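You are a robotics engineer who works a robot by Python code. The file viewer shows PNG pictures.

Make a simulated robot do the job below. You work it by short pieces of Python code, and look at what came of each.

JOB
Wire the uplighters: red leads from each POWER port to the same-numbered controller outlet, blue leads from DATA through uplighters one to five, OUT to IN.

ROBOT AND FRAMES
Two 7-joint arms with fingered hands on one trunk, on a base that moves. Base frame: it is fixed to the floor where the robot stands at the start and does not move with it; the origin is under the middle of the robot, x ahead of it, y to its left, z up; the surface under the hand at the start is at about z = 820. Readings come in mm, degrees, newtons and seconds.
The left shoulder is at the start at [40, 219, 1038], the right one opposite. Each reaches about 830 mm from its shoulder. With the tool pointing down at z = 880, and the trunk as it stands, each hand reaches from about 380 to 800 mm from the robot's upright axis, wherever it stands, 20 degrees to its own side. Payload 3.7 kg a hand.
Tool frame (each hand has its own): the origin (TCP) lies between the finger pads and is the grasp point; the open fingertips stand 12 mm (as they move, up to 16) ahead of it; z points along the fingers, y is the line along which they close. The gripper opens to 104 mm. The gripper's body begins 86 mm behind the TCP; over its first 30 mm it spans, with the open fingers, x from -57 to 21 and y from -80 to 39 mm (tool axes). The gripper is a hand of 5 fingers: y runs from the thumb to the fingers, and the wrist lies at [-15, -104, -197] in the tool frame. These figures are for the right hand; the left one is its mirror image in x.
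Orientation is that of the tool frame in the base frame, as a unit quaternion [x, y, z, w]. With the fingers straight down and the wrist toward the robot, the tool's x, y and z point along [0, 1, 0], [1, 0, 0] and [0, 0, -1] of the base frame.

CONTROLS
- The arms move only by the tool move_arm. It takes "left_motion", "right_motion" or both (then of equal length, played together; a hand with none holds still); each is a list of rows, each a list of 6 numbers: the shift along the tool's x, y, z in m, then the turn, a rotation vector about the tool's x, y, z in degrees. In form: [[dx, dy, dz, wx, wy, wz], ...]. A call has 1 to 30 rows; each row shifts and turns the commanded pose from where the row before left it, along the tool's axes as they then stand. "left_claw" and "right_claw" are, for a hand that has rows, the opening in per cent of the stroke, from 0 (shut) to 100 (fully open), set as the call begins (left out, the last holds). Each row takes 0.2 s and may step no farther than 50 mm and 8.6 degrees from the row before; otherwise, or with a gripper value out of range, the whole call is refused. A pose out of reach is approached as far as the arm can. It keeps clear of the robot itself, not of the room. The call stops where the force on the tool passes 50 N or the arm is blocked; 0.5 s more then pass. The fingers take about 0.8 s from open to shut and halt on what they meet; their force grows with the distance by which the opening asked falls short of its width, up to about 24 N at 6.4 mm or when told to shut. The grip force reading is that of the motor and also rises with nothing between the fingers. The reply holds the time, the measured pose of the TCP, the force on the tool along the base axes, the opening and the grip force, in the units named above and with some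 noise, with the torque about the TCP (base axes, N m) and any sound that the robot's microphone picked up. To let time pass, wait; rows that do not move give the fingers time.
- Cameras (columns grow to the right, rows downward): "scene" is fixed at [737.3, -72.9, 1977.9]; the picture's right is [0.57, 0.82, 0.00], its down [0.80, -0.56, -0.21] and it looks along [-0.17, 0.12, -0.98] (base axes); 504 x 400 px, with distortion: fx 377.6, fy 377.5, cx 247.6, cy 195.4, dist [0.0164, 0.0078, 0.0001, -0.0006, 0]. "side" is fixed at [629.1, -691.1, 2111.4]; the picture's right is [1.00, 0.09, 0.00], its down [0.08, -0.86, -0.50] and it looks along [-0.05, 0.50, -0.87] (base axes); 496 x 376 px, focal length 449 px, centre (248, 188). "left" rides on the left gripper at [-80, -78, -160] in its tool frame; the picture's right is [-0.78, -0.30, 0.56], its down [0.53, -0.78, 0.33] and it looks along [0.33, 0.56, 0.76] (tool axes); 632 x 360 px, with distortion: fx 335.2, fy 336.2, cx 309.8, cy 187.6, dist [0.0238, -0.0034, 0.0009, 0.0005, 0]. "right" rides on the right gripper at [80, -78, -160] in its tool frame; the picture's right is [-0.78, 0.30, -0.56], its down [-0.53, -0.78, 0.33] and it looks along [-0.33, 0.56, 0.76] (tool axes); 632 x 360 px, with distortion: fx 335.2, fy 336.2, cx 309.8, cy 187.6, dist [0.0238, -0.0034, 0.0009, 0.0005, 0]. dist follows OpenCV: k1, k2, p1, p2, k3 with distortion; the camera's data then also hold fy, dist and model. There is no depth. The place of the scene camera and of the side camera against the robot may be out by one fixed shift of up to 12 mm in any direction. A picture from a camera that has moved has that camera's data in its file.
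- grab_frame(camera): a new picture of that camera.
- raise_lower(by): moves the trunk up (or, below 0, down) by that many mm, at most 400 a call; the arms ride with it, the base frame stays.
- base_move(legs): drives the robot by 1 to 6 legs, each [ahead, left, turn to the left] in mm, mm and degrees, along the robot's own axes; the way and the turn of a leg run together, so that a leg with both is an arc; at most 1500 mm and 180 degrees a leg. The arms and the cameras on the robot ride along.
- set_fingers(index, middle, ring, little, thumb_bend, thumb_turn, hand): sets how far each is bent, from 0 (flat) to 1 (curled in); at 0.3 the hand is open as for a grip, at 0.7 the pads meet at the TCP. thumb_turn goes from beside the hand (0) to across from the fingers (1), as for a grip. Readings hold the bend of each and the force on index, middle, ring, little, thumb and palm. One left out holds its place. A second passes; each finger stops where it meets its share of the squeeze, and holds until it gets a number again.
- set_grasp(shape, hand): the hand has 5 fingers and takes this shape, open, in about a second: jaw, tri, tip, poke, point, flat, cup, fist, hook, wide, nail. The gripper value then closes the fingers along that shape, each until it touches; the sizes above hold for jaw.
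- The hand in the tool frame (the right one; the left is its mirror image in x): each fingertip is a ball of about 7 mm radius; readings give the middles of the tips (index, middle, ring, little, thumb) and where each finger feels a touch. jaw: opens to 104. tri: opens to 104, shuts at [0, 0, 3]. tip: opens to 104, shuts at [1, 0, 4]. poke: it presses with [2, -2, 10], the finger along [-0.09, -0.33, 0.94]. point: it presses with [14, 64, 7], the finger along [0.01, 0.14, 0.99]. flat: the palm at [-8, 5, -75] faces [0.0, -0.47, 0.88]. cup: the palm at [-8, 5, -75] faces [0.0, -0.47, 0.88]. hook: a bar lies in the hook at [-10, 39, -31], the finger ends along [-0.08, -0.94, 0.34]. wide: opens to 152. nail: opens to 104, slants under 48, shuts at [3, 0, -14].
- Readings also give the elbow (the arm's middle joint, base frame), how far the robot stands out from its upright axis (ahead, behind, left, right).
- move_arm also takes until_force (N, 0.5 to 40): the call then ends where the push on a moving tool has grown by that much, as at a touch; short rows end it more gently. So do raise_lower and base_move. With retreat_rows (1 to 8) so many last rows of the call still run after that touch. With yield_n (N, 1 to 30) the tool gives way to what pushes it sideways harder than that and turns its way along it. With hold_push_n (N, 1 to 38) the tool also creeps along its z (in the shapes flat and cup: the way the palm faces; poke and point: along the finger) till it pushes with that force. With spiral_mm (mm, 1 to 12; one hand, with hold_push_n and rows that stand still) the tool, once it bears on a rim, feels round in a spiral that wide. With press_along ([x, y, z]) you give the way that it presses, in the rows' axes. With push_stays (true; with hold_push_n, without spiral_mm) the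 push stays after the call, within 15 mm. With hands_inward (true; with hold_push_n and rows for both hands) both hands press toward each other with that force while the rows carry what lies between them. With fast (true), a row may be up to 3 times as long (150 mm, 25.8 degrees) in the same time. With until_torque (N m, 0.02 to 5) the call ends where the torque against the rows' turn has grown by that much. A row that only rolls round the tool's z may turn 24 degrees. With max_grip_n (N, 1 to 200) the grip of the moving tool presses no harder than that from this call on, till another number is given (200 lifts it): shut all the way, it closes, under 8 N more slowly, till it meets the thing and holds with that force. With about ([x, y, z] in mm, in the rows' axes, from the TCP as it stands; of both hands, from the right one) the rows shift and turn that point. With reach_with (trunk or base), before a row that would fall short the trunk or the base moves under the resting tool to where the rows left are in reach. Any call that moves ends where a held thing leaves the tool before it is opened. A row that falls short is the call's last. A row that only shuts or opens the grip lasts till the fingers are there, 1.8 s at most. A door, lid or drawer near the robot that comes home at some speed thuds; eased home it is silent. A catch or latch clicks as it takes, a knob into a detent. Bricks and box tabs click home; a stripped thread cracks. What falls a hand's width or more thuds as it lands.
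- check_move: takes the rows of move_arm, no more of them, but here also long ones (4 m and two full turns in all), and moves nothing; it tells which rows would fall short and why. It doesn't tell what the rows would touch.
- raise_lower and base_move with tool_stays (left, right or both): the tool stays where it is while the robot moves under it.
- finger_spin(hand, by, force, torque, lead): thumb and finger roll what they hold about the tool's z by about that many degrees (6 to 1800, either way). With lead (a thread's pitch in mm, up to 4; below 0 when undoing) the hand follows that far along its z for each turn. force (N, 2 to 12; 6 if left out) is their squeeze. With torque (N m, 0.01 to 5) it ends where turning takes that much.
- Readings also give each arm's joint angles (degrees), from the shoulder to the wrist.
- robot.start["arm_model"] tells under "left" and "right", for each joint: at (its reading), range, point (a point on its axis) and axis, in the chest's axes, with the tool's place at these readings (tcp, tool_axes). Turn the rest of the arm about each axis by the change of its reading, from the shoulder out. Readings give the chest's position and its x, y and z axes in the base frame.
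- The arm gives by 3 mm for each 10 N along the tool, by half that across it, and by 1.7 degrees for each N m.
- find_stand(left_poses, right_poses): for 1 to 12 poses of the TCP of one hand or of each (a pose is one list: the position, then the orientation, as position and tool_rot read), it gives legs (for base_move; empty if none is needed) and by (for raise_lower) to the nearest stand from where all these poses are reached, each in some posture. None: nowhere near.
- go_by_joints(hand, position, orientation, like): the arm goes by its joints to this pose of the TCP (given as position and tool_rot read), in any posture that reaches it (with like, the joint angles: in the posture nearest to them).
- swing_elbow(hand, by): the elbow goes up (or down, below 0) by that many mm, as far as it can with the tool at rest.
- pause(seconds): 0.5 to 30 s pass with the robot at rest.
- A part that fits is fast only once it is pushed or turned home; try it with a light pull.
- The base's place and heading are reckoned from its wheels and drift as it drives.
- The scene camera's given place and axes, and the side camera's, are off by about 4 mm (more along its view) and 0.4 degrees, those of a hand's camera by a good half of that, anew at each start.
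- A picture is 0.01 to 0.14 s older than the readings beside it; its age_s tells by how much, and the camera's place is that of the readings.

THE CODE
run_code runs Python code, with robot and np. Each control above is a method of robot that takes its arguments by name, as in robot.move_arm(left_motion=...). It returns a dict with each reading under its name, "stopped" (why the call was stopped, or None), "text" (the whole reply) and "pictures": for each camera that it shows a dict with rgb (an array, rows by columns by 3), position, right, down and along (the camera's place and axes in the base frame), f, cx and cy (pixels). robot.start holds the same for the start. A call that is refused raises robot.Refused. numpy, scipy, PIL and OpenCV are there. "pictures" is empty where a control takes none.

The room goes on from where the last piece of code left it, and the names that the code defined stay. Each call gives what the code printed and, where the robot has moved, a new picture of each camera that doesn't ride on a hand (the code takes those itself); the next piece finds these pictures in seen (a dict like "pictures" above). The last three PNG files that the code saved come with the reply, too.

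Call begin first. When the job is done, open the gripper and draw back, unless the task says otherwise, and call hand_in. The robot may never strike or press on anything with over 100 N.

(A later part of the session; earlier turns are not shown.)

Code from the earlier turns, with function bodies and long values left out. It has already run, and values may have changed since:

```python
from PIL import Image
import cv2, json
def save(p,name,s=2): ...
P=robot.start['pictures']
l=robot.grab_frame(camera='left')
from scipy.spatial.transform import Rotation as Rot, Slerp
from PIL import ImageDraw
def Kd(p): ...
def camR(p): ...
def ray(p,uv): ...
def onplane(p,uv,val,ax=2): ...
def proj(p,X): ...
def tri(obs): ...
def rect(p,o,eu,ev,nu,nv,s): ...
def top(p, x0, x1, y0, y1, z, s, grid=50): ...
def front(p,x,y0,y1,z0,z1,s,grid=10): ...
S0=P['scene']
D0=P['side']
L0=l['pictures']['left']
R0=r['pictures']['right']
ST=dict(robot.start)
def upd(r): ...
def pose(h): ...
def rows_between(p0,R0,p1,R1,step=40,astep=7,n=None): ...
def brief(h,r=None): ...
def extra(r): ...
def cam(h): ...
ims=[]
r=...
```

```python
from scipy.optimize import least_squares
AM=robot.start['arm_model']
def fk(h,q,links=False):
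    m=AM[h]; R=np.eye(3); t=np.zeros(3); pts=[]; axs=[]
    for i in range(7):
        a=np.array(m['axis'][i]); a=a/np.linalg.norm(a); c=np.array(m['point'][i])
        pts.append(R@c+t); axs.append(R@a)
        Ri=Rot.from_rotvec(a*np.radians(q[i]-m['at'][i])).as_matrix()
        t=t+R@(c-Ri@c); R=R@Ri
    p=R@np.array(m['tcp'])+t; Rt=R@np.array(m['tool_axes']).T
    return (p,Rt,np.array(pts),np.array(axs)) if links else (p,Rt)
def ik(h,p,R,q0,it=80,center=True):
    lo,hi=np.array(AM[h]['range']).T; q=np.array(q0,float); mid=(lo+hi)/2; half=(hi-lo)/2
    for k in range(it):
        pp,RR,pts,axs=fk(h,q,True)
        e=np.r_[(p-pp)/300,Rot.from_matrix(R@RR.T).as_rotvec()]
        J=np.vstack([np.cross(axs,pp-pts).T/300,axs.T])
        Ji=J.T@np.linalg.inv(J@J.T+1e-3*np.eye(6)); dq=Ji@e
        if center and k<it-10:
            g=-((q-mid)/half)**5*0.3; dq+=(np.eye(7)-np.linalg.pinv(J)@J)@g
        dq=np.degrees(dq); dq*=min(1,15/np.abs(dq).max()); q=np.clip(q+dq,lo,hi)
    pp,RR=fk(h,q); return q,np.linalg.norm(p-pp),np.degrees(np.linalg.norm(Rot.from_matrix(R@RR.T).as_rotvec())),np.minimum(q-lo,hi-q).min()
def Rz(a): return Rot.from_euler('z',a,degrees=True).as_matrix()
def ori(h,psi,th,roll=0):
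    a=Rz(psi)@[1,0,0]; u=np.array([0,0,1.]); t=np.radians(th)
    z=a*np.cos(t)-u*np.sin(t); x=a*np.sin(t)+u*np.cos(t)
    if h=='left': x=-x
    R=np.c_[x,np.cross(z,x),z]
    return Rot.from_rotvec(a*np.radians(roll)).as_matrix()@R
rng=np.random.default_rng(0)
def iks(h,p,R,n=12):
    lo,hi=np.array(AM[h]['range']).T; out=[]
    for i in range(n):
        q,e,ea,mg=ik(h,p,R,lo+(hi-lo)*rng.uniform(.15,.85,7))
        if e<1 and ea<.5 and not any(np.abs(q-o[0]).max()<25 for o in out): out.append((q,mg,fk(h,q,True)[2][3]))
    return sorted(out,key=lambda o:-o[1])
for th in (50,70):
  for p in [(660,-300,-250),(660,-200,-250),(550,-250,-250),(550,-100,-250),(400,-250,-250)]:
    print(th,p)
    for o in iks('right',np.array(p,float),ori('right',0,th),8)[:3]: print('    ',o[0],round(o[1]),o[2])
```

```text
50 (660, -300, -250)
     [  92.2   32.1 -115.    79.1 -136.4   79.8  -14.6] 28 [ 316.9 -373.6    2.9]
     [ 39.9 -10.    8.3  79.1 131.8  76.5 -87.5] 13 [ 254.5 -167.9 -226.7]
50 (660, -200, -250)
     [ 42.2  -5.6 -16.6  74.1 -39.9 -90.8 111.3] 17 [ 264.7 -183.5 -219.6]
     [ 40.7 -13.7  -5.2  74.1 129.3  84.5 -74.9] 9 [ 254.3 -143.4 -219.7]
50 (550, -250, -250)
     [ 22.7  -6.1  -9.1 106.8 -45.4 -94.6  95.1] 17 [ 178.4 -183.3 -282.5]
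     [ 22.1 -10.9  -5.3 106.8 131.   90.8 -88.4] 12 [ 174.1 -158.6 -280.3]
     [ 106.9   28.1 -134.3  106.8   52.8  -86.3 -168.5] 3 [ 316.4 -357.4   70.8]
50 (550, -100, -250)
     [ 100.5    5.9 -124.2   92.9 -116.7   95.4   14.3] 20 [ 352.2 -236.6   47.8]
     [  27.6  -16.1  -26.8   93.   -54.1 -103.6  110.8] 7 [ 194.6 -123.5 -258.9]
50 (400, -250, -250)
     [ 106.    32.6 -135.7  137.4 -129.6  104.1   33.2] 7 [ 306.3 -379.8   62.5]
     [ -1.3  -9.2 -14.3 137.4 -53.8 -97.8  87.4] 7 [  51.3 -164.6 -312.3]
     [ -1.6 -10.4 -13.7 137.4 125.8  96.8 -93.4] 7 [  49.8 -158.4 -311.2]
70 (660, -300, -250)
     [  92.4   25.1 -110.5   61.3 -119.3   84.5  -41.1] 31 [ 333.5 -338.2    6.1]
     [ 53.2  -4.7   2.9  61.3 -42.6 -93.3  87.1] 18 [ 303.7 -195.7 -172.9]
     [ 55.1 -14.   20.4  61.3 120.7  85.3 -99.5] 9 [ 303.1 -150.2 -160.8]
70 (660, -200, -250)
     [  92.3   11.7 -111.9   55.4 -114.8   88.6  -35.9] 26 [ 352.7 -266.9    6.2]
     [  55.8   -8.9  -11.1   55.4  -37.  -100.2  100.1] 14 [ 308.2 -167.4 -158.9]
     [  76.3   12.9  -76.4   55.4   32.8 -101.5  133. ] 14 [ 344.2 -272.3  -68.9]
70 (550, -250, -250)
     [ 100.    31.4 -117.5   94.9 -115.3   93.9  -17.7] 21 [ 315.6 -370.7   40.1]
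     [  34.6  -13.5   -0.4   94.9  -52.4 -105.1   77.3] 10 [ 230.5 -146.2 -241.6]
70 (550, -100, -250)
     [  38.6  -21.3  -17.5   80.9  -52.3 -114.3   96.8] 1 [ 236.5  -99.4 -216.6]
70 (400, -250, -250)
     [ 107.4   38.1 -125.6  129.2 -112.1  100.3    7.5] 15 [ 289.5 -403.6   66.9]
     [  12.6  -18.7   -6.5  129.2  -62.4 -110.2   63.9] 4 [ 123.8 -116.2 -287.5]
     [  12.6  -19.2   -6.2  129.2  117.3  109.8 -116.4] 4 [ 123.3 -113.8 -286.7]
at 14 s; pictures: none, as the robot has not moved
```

```python
PSI=12.8; RT=Rz(-PSI); OFF=np.zeros(3)   # table frame = RT@base+OFF
def toT(p): return RT@np.array(p,float)+OFF
def toB(p): return RT.T@(np.array(p,float)-OFF)
def camT(c,fixed=False):
    c=dict(c); R=Rz(-PSI) if fixed else RT
    c['position']=R@np.array(c['position'])+(0 if fixed else OFF)
    for k in('right','down','along'): c[k]=R@np.array(c[k])
    return c
def pose(h): return toT(ST[h+'_position']),RT@Rot.from_quat(ST[h+'_tool_rot']).as_matrix()
def force(h,key='_contact_force'): return RT@np.array(ST[h+key])
def cam(h):
    c=camT(robot.grab_frame(camera=h)['pictures'][h],h in('scene','side'))
    if h in('left','right'): c['tp'],c['tR']=pose(h); c['hand']=h; c['tips']=np.array(ST[h+'_fingertips'])
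    return c
def brief(h):
    p,R=pose(h)
    print(h[0],'t',ST['time'],'p',p,'F',force(h),'w',ST[h+'_gripper_width'],'ff',ST[h+'_finger forces'],'q',np.round(ST[h+'_joint angles']).astype(int),'stop:',ST['stopped'])
def extra(r=None):
    r=r or ST
    return [ln for ln in r['text'].split('\n') if ln.split(':')[0] not in robot.start and 'joints allow' not in ln and 'mean force' not in ln]
def mv(h,rows,claw=None,**kw):
    a={h+'_motion':rows}
    if claw is not None: a[h+'_claw']=claw
    r=upd(robot.move_arm(**a,**kw)); e=extra(r)
    if r['stopped'] or e: print('  >>',r['stopped'],e)
    return r
def goto(h,p,R=None,step=35,astep=7,claw=None,**kw):
    p0,R0=pose(h); R=R0 if R is None else R
    rows=rows_between(p0,R0,np.array(p,float),R,step,astep)
    for i in range(0,len(rows),30):
        r=mv(h,rows[i:i+30],claw,**kw)
        if r['stopped']: break
    return r
def perr(h,p,R):
    p0,R0=pose(h); return p0-p,Rot.from_matrix(R0@R.T).as_rotvec(degrees=True)
def chest():
    return toT(ST['chest position']),RT@np.array(ST['chest axes']).T
def toC(p,R):
    c,C=chest(); return C.T@(np.array(p,float)-c),C.T@R
def gj(h,p,R,like=None):
    a=dict(hand=h,position=[float(v) for v in toB(p)],orientation=[float(v) for v in Rot.from_matrix(RT.T@R).as_quat()])
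    if like is not None: a['like']=[float(v) for v in like]
    r=upd(robot.go_by_joints(**a)); print('  >>',r['stopped'],extra(r)); return r
r=upd(robot.base_move(legs=[[0,0,12.6]])); print(r['stopped'],extra(r),r['robot x, y, heading'],r['chest position'],r['chest axes'],r['stands out'])
r=upd(robot.set_grasp(shape='tip',hand='right')); r=upd(robot.set_grasp(shape='tip',hand='left'))
brief('left'); brief('right'); print(chest())
for h,s in(('right',-1),('left',1)):
    pc,Rc=toC([520,s*220,1080],ori(h,0,50))
    for o in iks(h,pc,Rc,12): print(h,o[0],round(o[1]),o[2])
S1=cam('scene');D1=cam('side')
save(top(S1,250,1000,-700,600,826,1.2),'a.png',1)
```

```text
None [] [1.0, 0.5, 13.0] [2.1, 1.5, 1038.7] [[0.9751, 0.2218, -0.0019], [-0.2218, 0.9751, -0.0009], [0.0017, 0.0013, 1.0]] [577.0, 409.0, 554.0, 361.0]
l t 17.4 p [ 429.3  346.4 1160.4] F [-0.3  1.   0.4] w 97.6 ff [0.1, 0.1, 0.0, 0.1, 0.1, 0.0] q [ 112   58  -52   93   82 -115   31] stop: None
r t 17.4 p [ 522.   -37.  1111.6] F [ 0.8  0.3 -0.2] w 101.8 ff [0.0, 0.0, 0.0, 0.0, 0.0, 0.0] q [ 110   16  -66   80 -110  106 -121] stop: None
(array([   2. ,    1.7, 1038.7]), array([[ 1.,  0.,  0.],
       [-0.,  1.,  0.],
       [-0., -0.,  1.]]))
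right [ 138.8   31.  -116.5  105.7  -99.   102.4  -16.3] 13 [ 229.8 -368.8  206.2]
left [ 138.9   30.9 -116.5  105.7  -98.9  102.4  -16.3] 13 [229.8 365.1 207.5]
left [ 134.2   32.6 -110.5  105.7   77.7 -106.9  162.8] 8 [241.5 372.7 189.9]
at 19 s; pictures: scene, side, a.png
```

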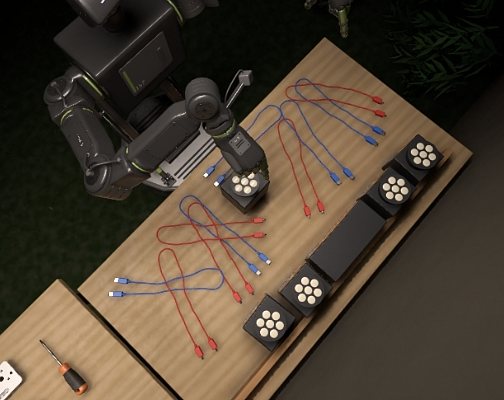

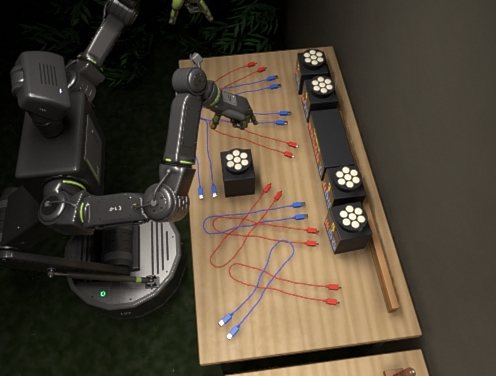

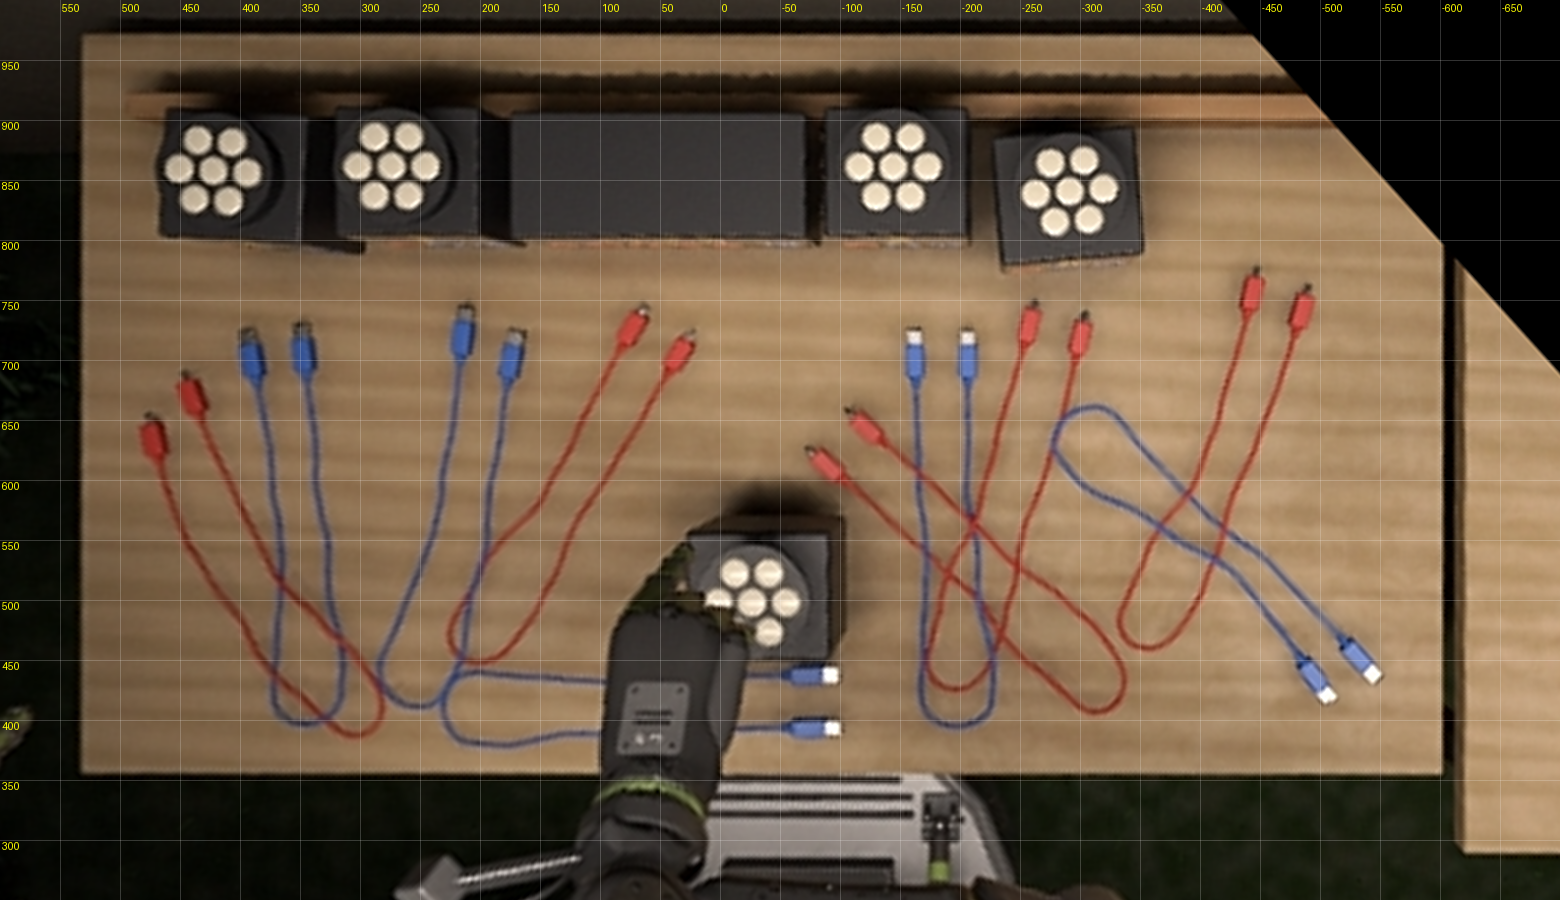

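```python
QN=np.array([100,30,-115,85,-115,90,-20.])
for cz in (1038,1120,1200):
  print('chest z',cz)
  for x in (380,480,580,660,720):
    s=''
    for y in (-450,-330,-220,-100,0):
        q,e,ea,mg=ik('right',np.array([x,y,850-cz],float),ori('right',0,58),QN,60)
        s+=(' %3d'%mg if e<1 and ea<.5 else '   -')
    print('  x',x,s, ik('right',np.array([x,-220,850-cz],float),ori('right',0,58),QN,60)[0])
cz=1120
for psi in (-130,-90,-45,-20,20,50,90):
    print(psi,[ (lambda o:(int(o[3]) if o[1]<1 and o[2]<.5 else None))(ik('right',np.array([x,y,830-cz],float),ori('right',psi,58),QN,60)) for x,y in[(450,-400),(450,-220),(450,0),(600,-400),(600,-220),(600,0)]])
```

```text
chest z 1038
  x 380    6   -   4  19   9 [ 121.3   27.7 -129.   139.5 -105.    99.2   26.7]
  x 480   23  14  16  19  13 [ 114.2   30.7 -124.2  119.5 -112.5   98.3    7. ]
  x 580   28  23  21  19  12 [ 106.7   27.1 -118.7   96.  -117.3   93.7   -9.7]
  x 660   33  31  26  23   3 [ 100.4   20.1 -114.4   72.4 -119.7   88.1  -23.5]
  x 720   39  37  33   9   - [  95.    10.7 -110.8   47.3 -120.7   81.8  -36.6]
chest z 1120
  x 380    8   4   9  19   7 [ 105.5   25.  -133.9  134.9 -118.6  100.3   33.7]
  x 480   14  18  17  18  12 [ 100.8   29.4 -125.7  115.8 -123.3   97.3   12.1]
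  x 580   21  28  24  21  12 [  95.6   25.8 -119.2   92.5 -125.5   90.9   -5.2]
  x 660   28  32  31  22   - [  90.9   18.4 -114.9   68.4 -125.8   83.8  -19.2]
  x 720   36  36  31   -   - [  86.1    8.1 -111.6   41.4 -124.8   76.   -33.1]
chest z 1200
  x 380    -   7  11  15   8 [  89.9   24.5 -135.4  126.1 -131.   101.3   34.8]
  x 480    7  15  19  18  12 [  87.8   27.6 -126.   108.1 -133.1   95.3   14.3]
  x 580   16  22  27  24   9 [  84.8   23.2 -119.6   85.  -132.7   86.7   -2.4]
  x 660   26  28  31  18   - [  81.3   14.9 -115.6   59.5 -130.8   77.9  -16.7]
  x 720   15  31  21   -   - [  75.5    0.6 -112.1   23.9 -127.    66.8  -34.8]
-130 [None, 2, None, None, None, None]
-90 [5, 4, None, None, None, None]
-45 [10, 12, 1, 17, 9, None]
-20 [13, 15, 6, 26, 19, None]
20 [4, 15, 18, 16, 22, 20]
50 [12, 0, 20, 32, 14, 21]
90 [None, 27, 12, None, None, 35]
at 19 s; pictures: none, as the robot has not moved
```

```python
r=upd(robot.raise_lower(by=60)); print(r['stopped'],r['chest position'])
for h,s in(('right',-1),('left',1)):
    p=np.array([560,s*260,1080.]);R=ori(h,0,55)
    q=ik(h,*toC(p,R),QN)[0]; print(q)
    gj(h,p,R,q); brief(h); print(perr(h,p,R))
L=cam('left');Rr=cam('right')
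save(np.vstack([L['rgb'],Rr['rgb']]),'a.png',2)
```

```text
None [2.7, 1.3, 1094.7]
[ 128.6   35.2 -116.2  100.4 -106.5   99.7  -23.2]
  >> None []
r t 24.8 p [ 559.8 -260.2 1079.6] F [0.3 0.4 0.5] w 101.8 ff [0.0, 0.0, 0.0, 0.0, 0.0, 0.0] q [ 127   36 -114  101 -108  101  -24] stop: None
(array([-0.2, -0.2, -0.4]), array([-0.1, -0. ,  0.1]))
[ 128.3   35.4 -116.2  100.4 -106.8   99.6  -23.2]
  >> None []
l t 32.0 p [ 560.4  259.3 1079.3] F [ 0.  -0.3 -0.3] w 97.5 ff [0.0, 0.0, 0.0, 0.0, 0.1, 0.1] q [ 128   36 -115  101 -107  101  -23] stop: None
(array([ 0.4, -0.7, -0.7]), array([ 0.1, -0. , -0.1]))
at 32 s; pictures: scene, side, a.png
```

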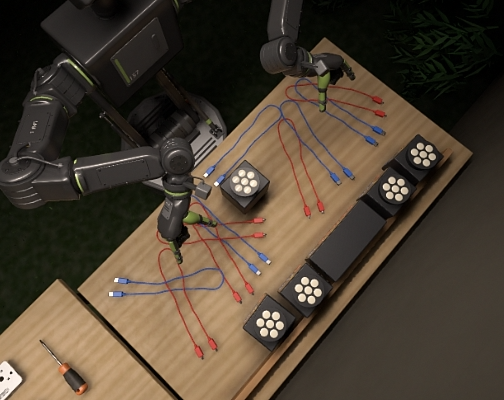

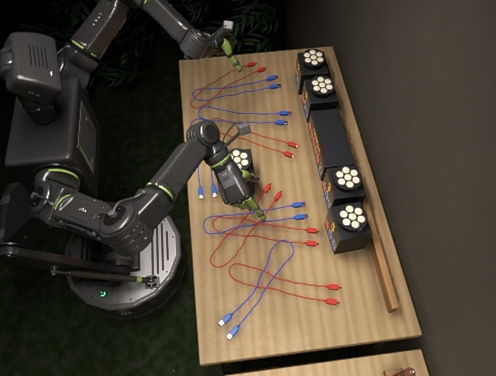

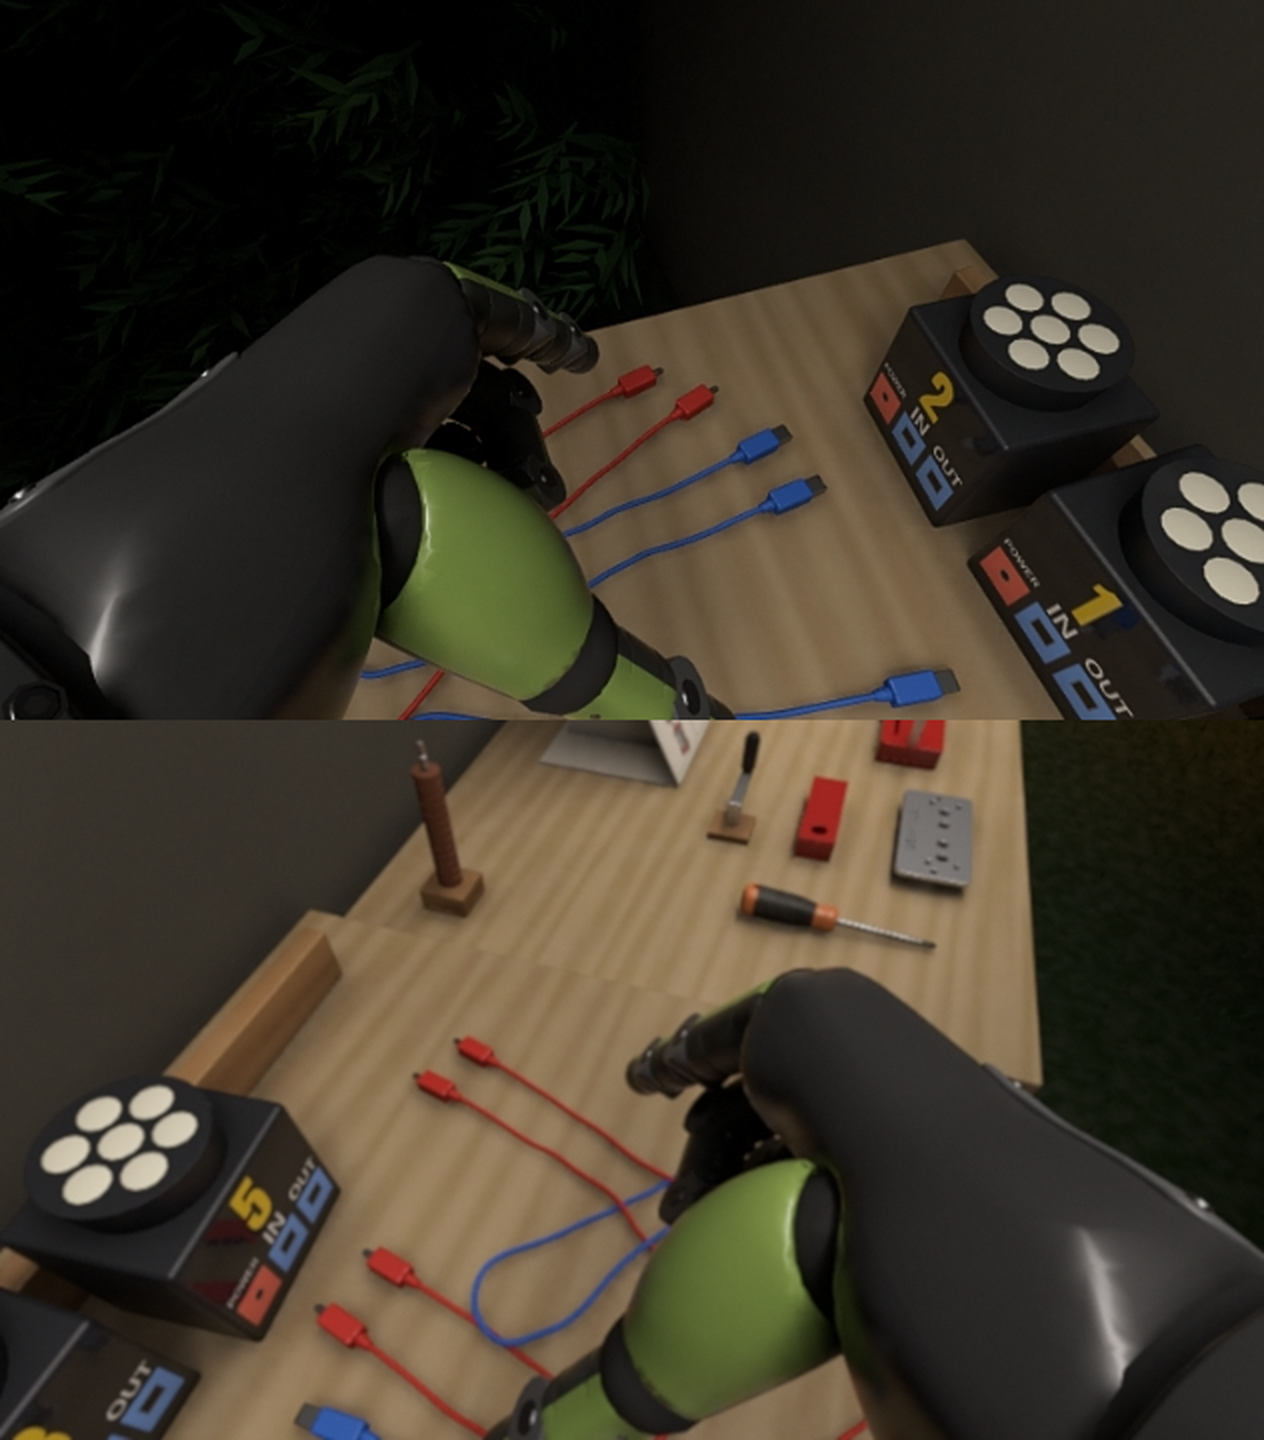

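```python
S=cam('scene');D=cam('side')
def crop(p,u0,v0,u1,v1,s):
    a=p['rgb'] if isinstance(p,dict) else p
    return np.array(Image.fromarray(a[v0:v1,u0:u1]).resize(((u1-u0)*s,(v1-v0)*s),Image.BICUBIC))
def gam(a,g=0.6): return (255*(a/255.)**g).astype(np.uint8)
def draw(p,pts,col=(0,255,0)):
    a=p['rgb'].copy()
    for u in proj(p,np.array(pts)).reshape(-1,2):
        if u[0]>-100: cv2.circle(a,(int(round(u[0])),int(round(u[1]))),0,col,-1)
    return a
t=np.radians(np.arange(0,360,5))
pts=[np.c_[260*np.cos(t),260*np.sin(t),0*t+z] for z in (0,250)]
save(gam(crop(draw(D,np.vstack(pts)),0,30,260,350,4)),'a.png',1)
save(gam(crop(draw(S,np.vstack(pts)),0,0,300,260,4)),'b.png',1)
```

```text
at 34 s; pictures: a.png, b.png
```

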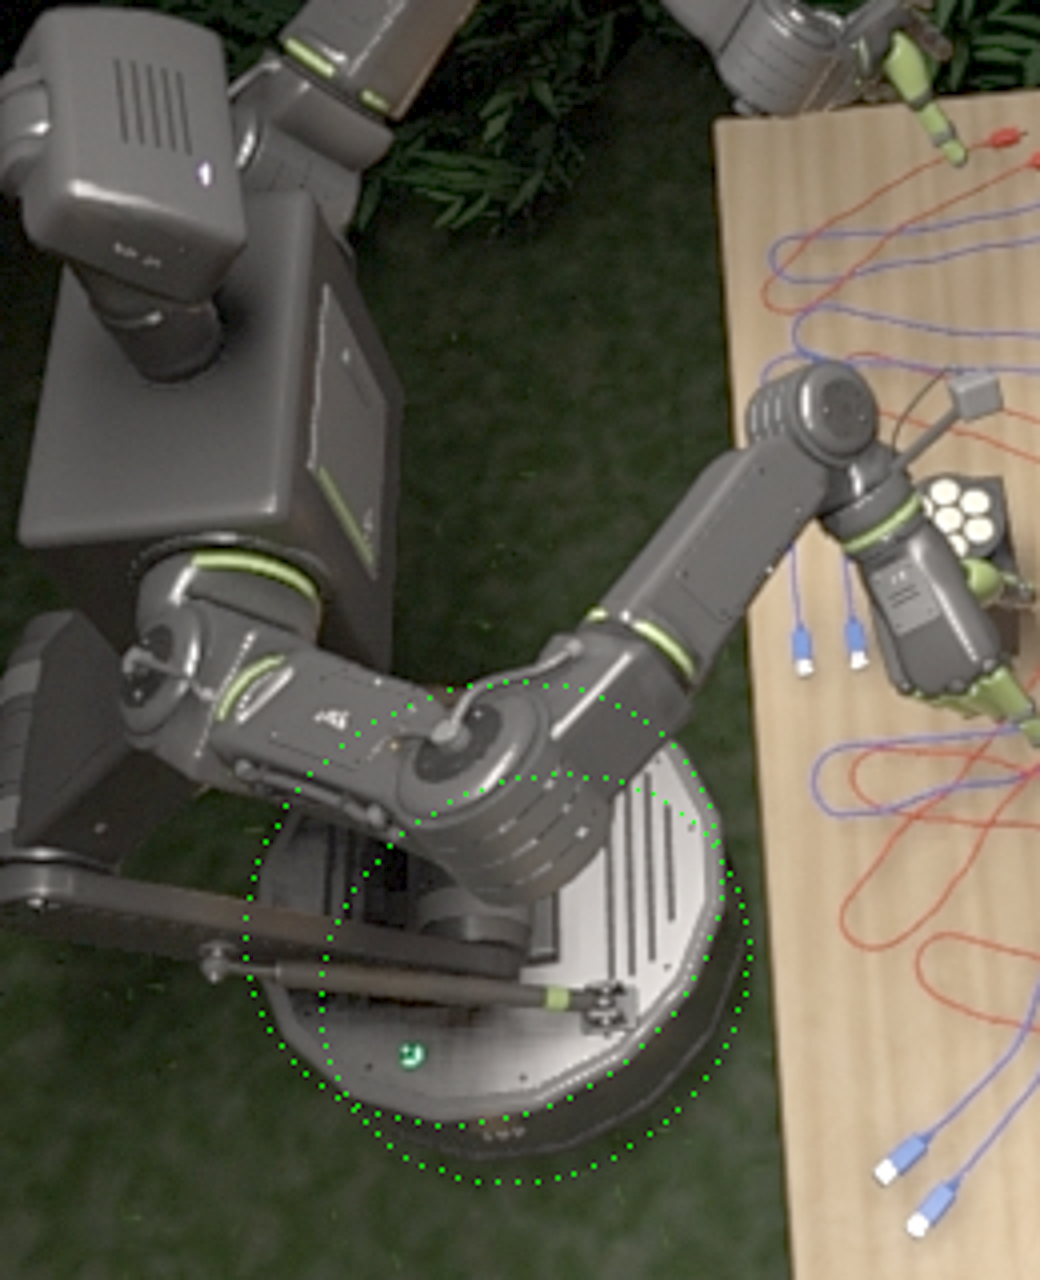

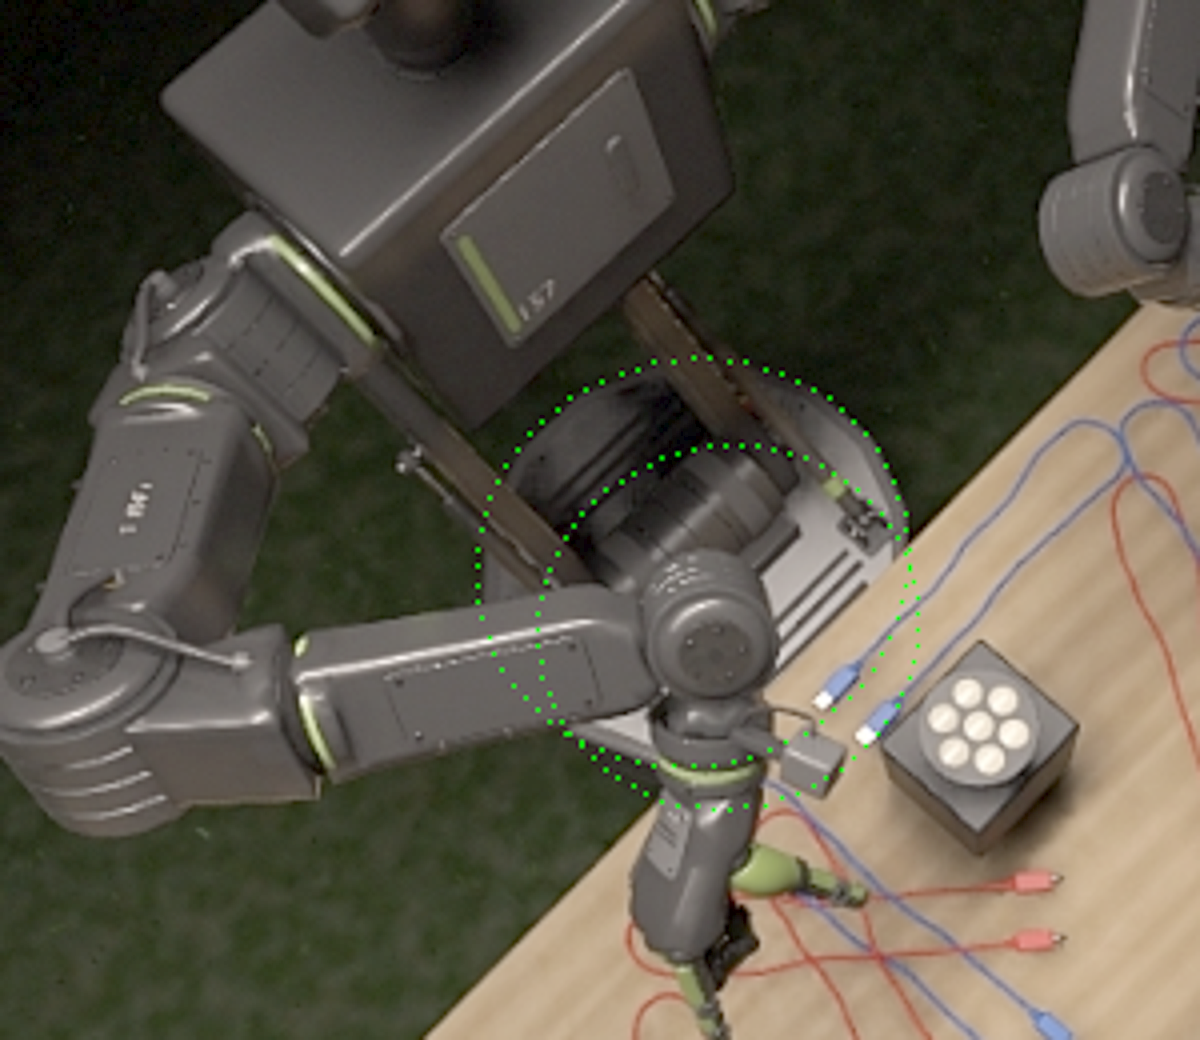

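```python
def base():
    x,y,hd=ST['robot x, y, heading']; p=toT([x,y,0]); return p[0],p[1],hd+np.degrees(np.arctan2(RT[1,0],RT[0,0]))
def drive(X,Y,H=0,**kw):
    x,y,hd=base(); d=Rz(-hd)@[X-x,Y-y,0]
    t=H-hd if abs(H-hd)>0.6 else 0
    r=upd(robot.base_move(legs=[[float(d[0]),float(d[1]),float(t)]],**kw)); print('drive',np.round(base(),1),r['stopped'],extra(r))
drive(70,0)
mv('left',[[0]*6]*4,30); mv('right',[[0]*6]*4,30)
V={'left':[],'right':[]}
for h,p,psi,th in [('left',(720,400,930),0,40),('left',(735,390,895),0,40),('left',(735,300,895),0,40),('right',(720,-330,930),0,45),('right',(720,-320,895),0,45)]:
    goto(h,p,ori(h,psi,th)); brief(h); V[h].append(cam(h))
save(np.vstack([c['rgb'] for c in V['left'][1:]]),'a.png',2)
save(np.vstack([c['rgb'] for c in V['right']]),'b.png',2)
```

```text
drive [67.7 -1.   0.1] None []
l t 45.6 p [723.4 403.1 927.7] F [-0.1 -0.3  1.3] w 30.1 ff [0.0, 0.0, 0.0, 0.0, 0.0, 0.1] q [ 108   47 -128   90 -140   70  -11] stop: None
l t 46.5 p [733.6 386.5 895.6] F [-0.4  0.7  0.4] w 30.1 ff [0.1, 0.0, 0.0, 0.0, 0.0, 0.0] q [ 103   43 -127   86 -142   69   -7] stop: None
l t 47.7 p [735.6 300.1 895.8] F [ 0.2  0.9 -0.5] w 30.1 ff [0.0, 0.1, 0.0, 0.0, 0.1, 0.0] q [ 101   33 -124   86 -139   79   -2] stop: None
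r t 49.5 p [ 719.6 -330.   934. ] F [ 0.6  0.8 -0.4] w 28.8 ff [0.1, 0.0, 0.0, 0.1, 0.0, 0.0] q [ 107   39 -123   90 -133   79  -12] stop: None
r t 50.4 p [ 721.1 -319.4  892.8] F [ 0.1 -0.5  0.3] w 28.8 ff [0.0, 0.0, 0.0, 0.1, 0.0, 0.1] q [ 102   36 -123   88 -136   79   -8] stop: None
at 50 s; pictures: scene, side, a.png, b.png
```

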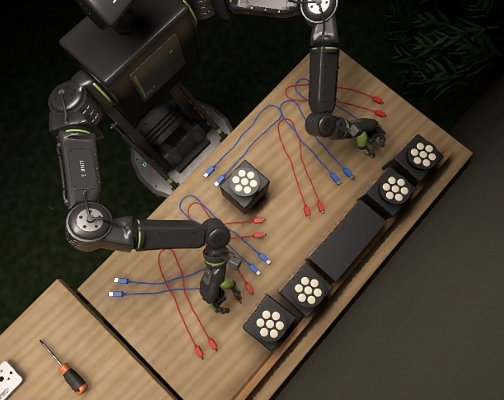

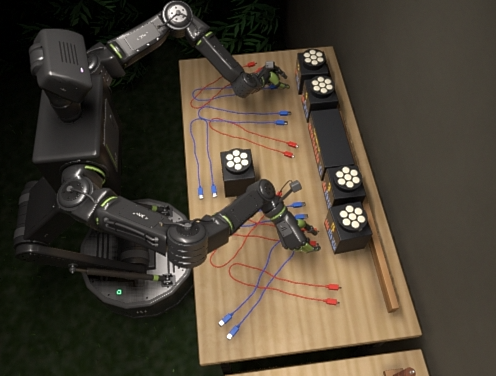

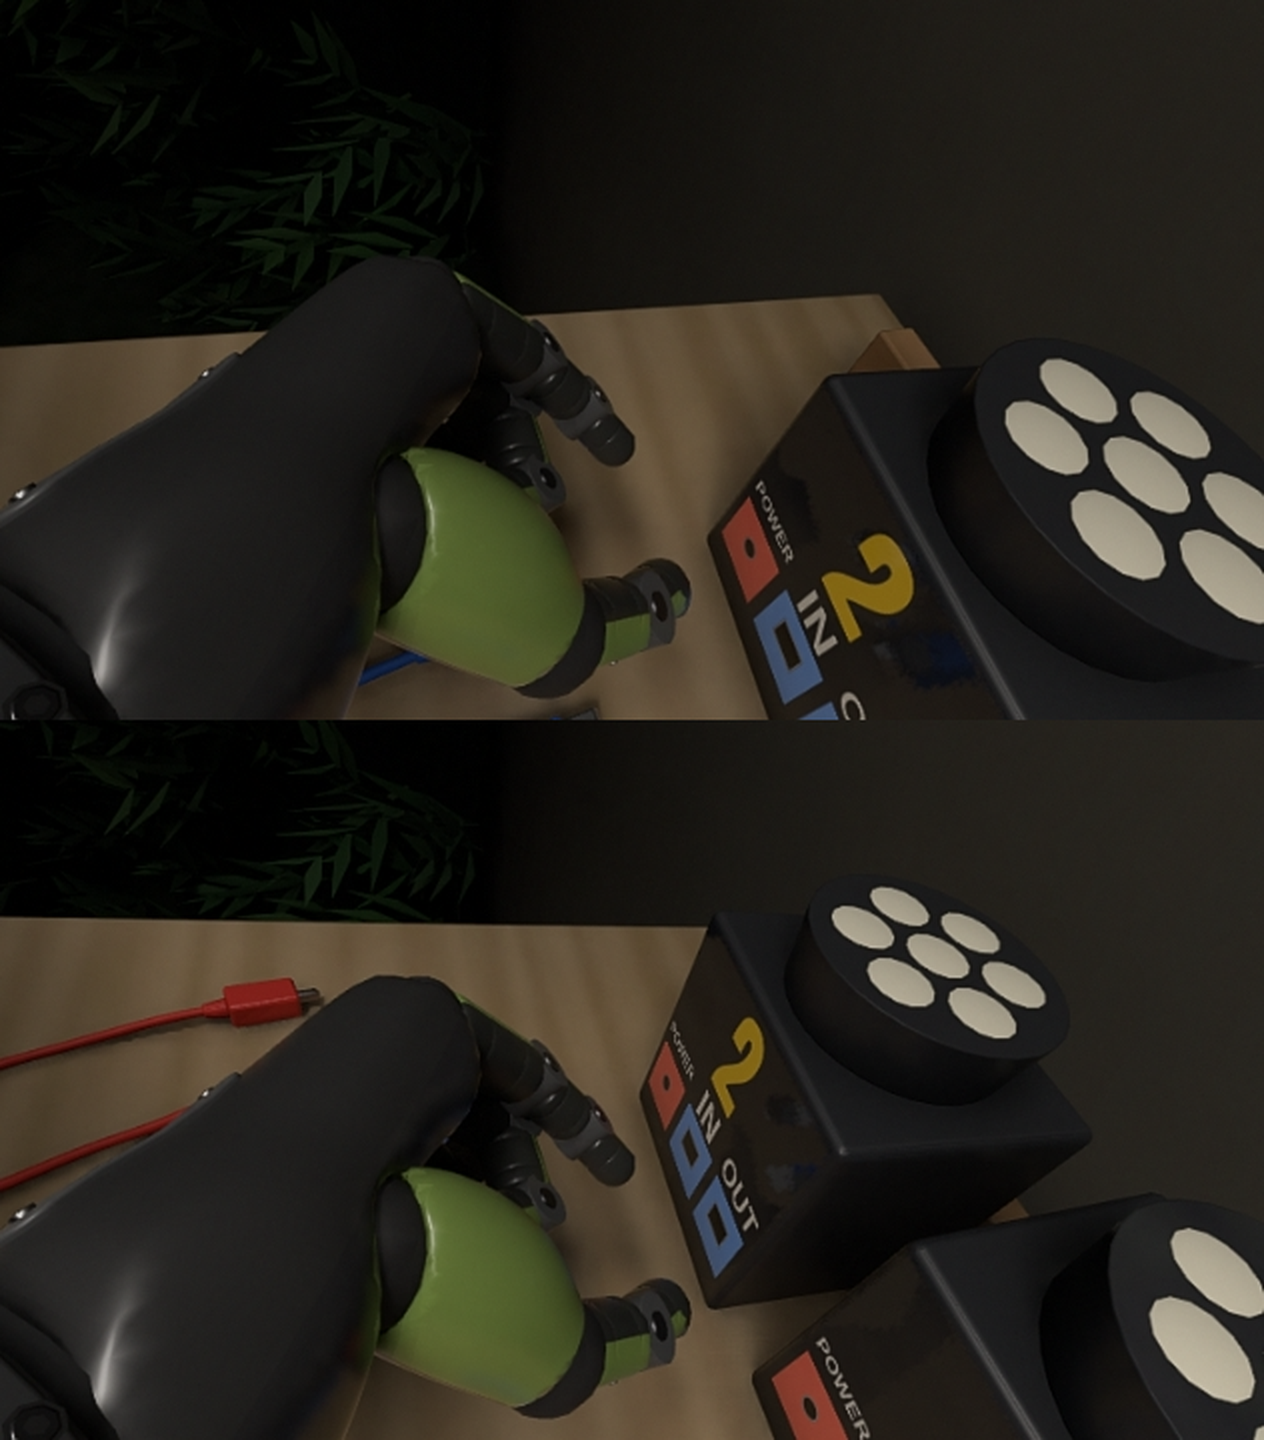

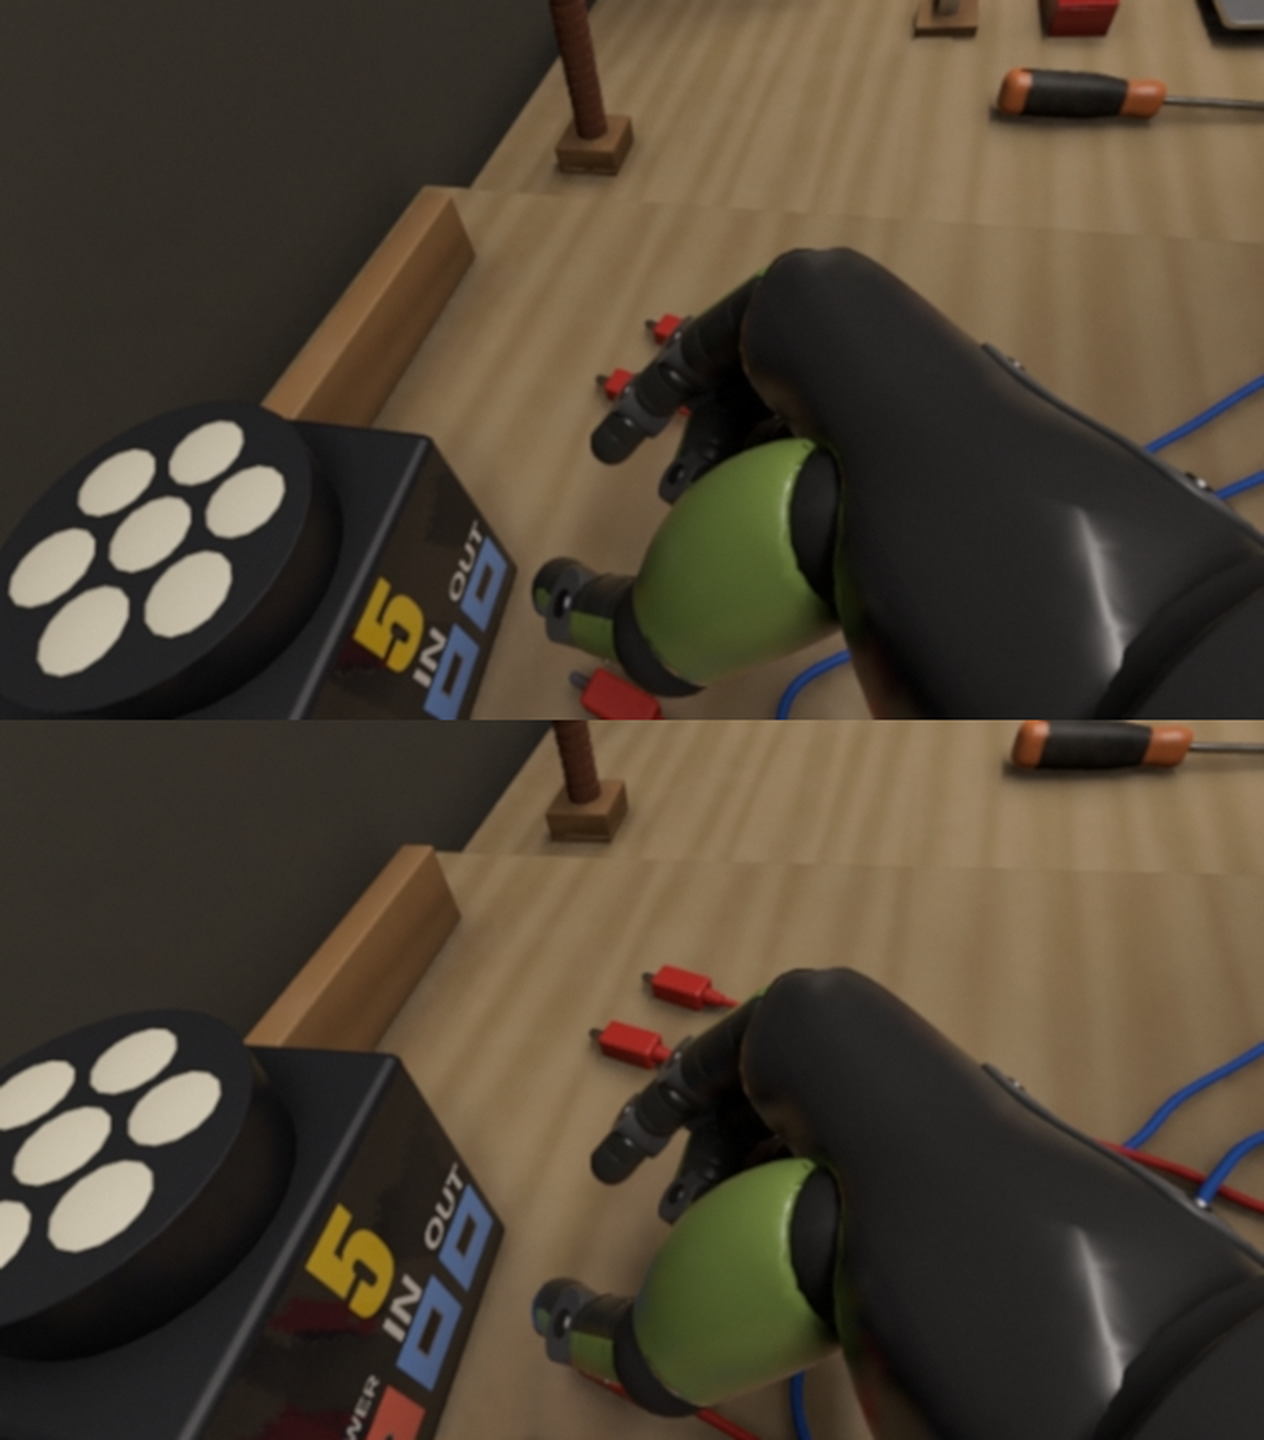

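```python
a,b=V['left'][1],V['left'][2]
print(tri([(a,(749/2,548/2)),(b,(667/2,(1083-720)/2))]))
print(tri([(a,(786/2,647/2)),(b,(690/2,(1147-720)/2))]))
print(tri([(a,(709/2,540/2)),(b,(641/2,(1094-720)/2))]))
print(tri([(a,(830/2,380/2)),(b,(713/2,(915-720)/2))]))
r0=mv('left',[[0]*6]*3); brief('left')
r0=mv('left',[[0]*6]*3); brief('left')
c=cam('left')
save(np.vstack([front(x,792,295,425,815,885,9) for x in (a,b)]),'a.png',1)
```

```text
(array([790.6, 382.5, 852.2]), [array([ 0.2, -0.1]), array([-0.2,  0.1])])
(array([786.9, 347.3, 854.9]), [array([ 0.5, -0.2]), array([-0.4,  0.2])])
(array([791.9, 398.9, 824.2]), [array([ 0.2, -0.1]), array([-0.2,  0.1])])
(array([791.3, 399.4, 928.2]), [array([-1.1,  0.6]), array([ 0.9, -0.6])])
l t 51.1 p [735.5 299.5 897.3] F [0.  0.  0.2] w 30.1 ff [0.0, 0.0, 0.1, 0.0, 0.1, 0.0] q [ 101   33 -124   86 -139   79   -2] stop: None
l t 51.8 p [735.6 299.4 897.2] F [-0.8  0.1  0.1] w 30.1 ff [0.0, 0.0, 0.1, 0.0, 0.1, 0.0] q [ 101   33 -124   86 -139   79   -2] stop: None
at 52 s; pictures: scene, side, a.png
```

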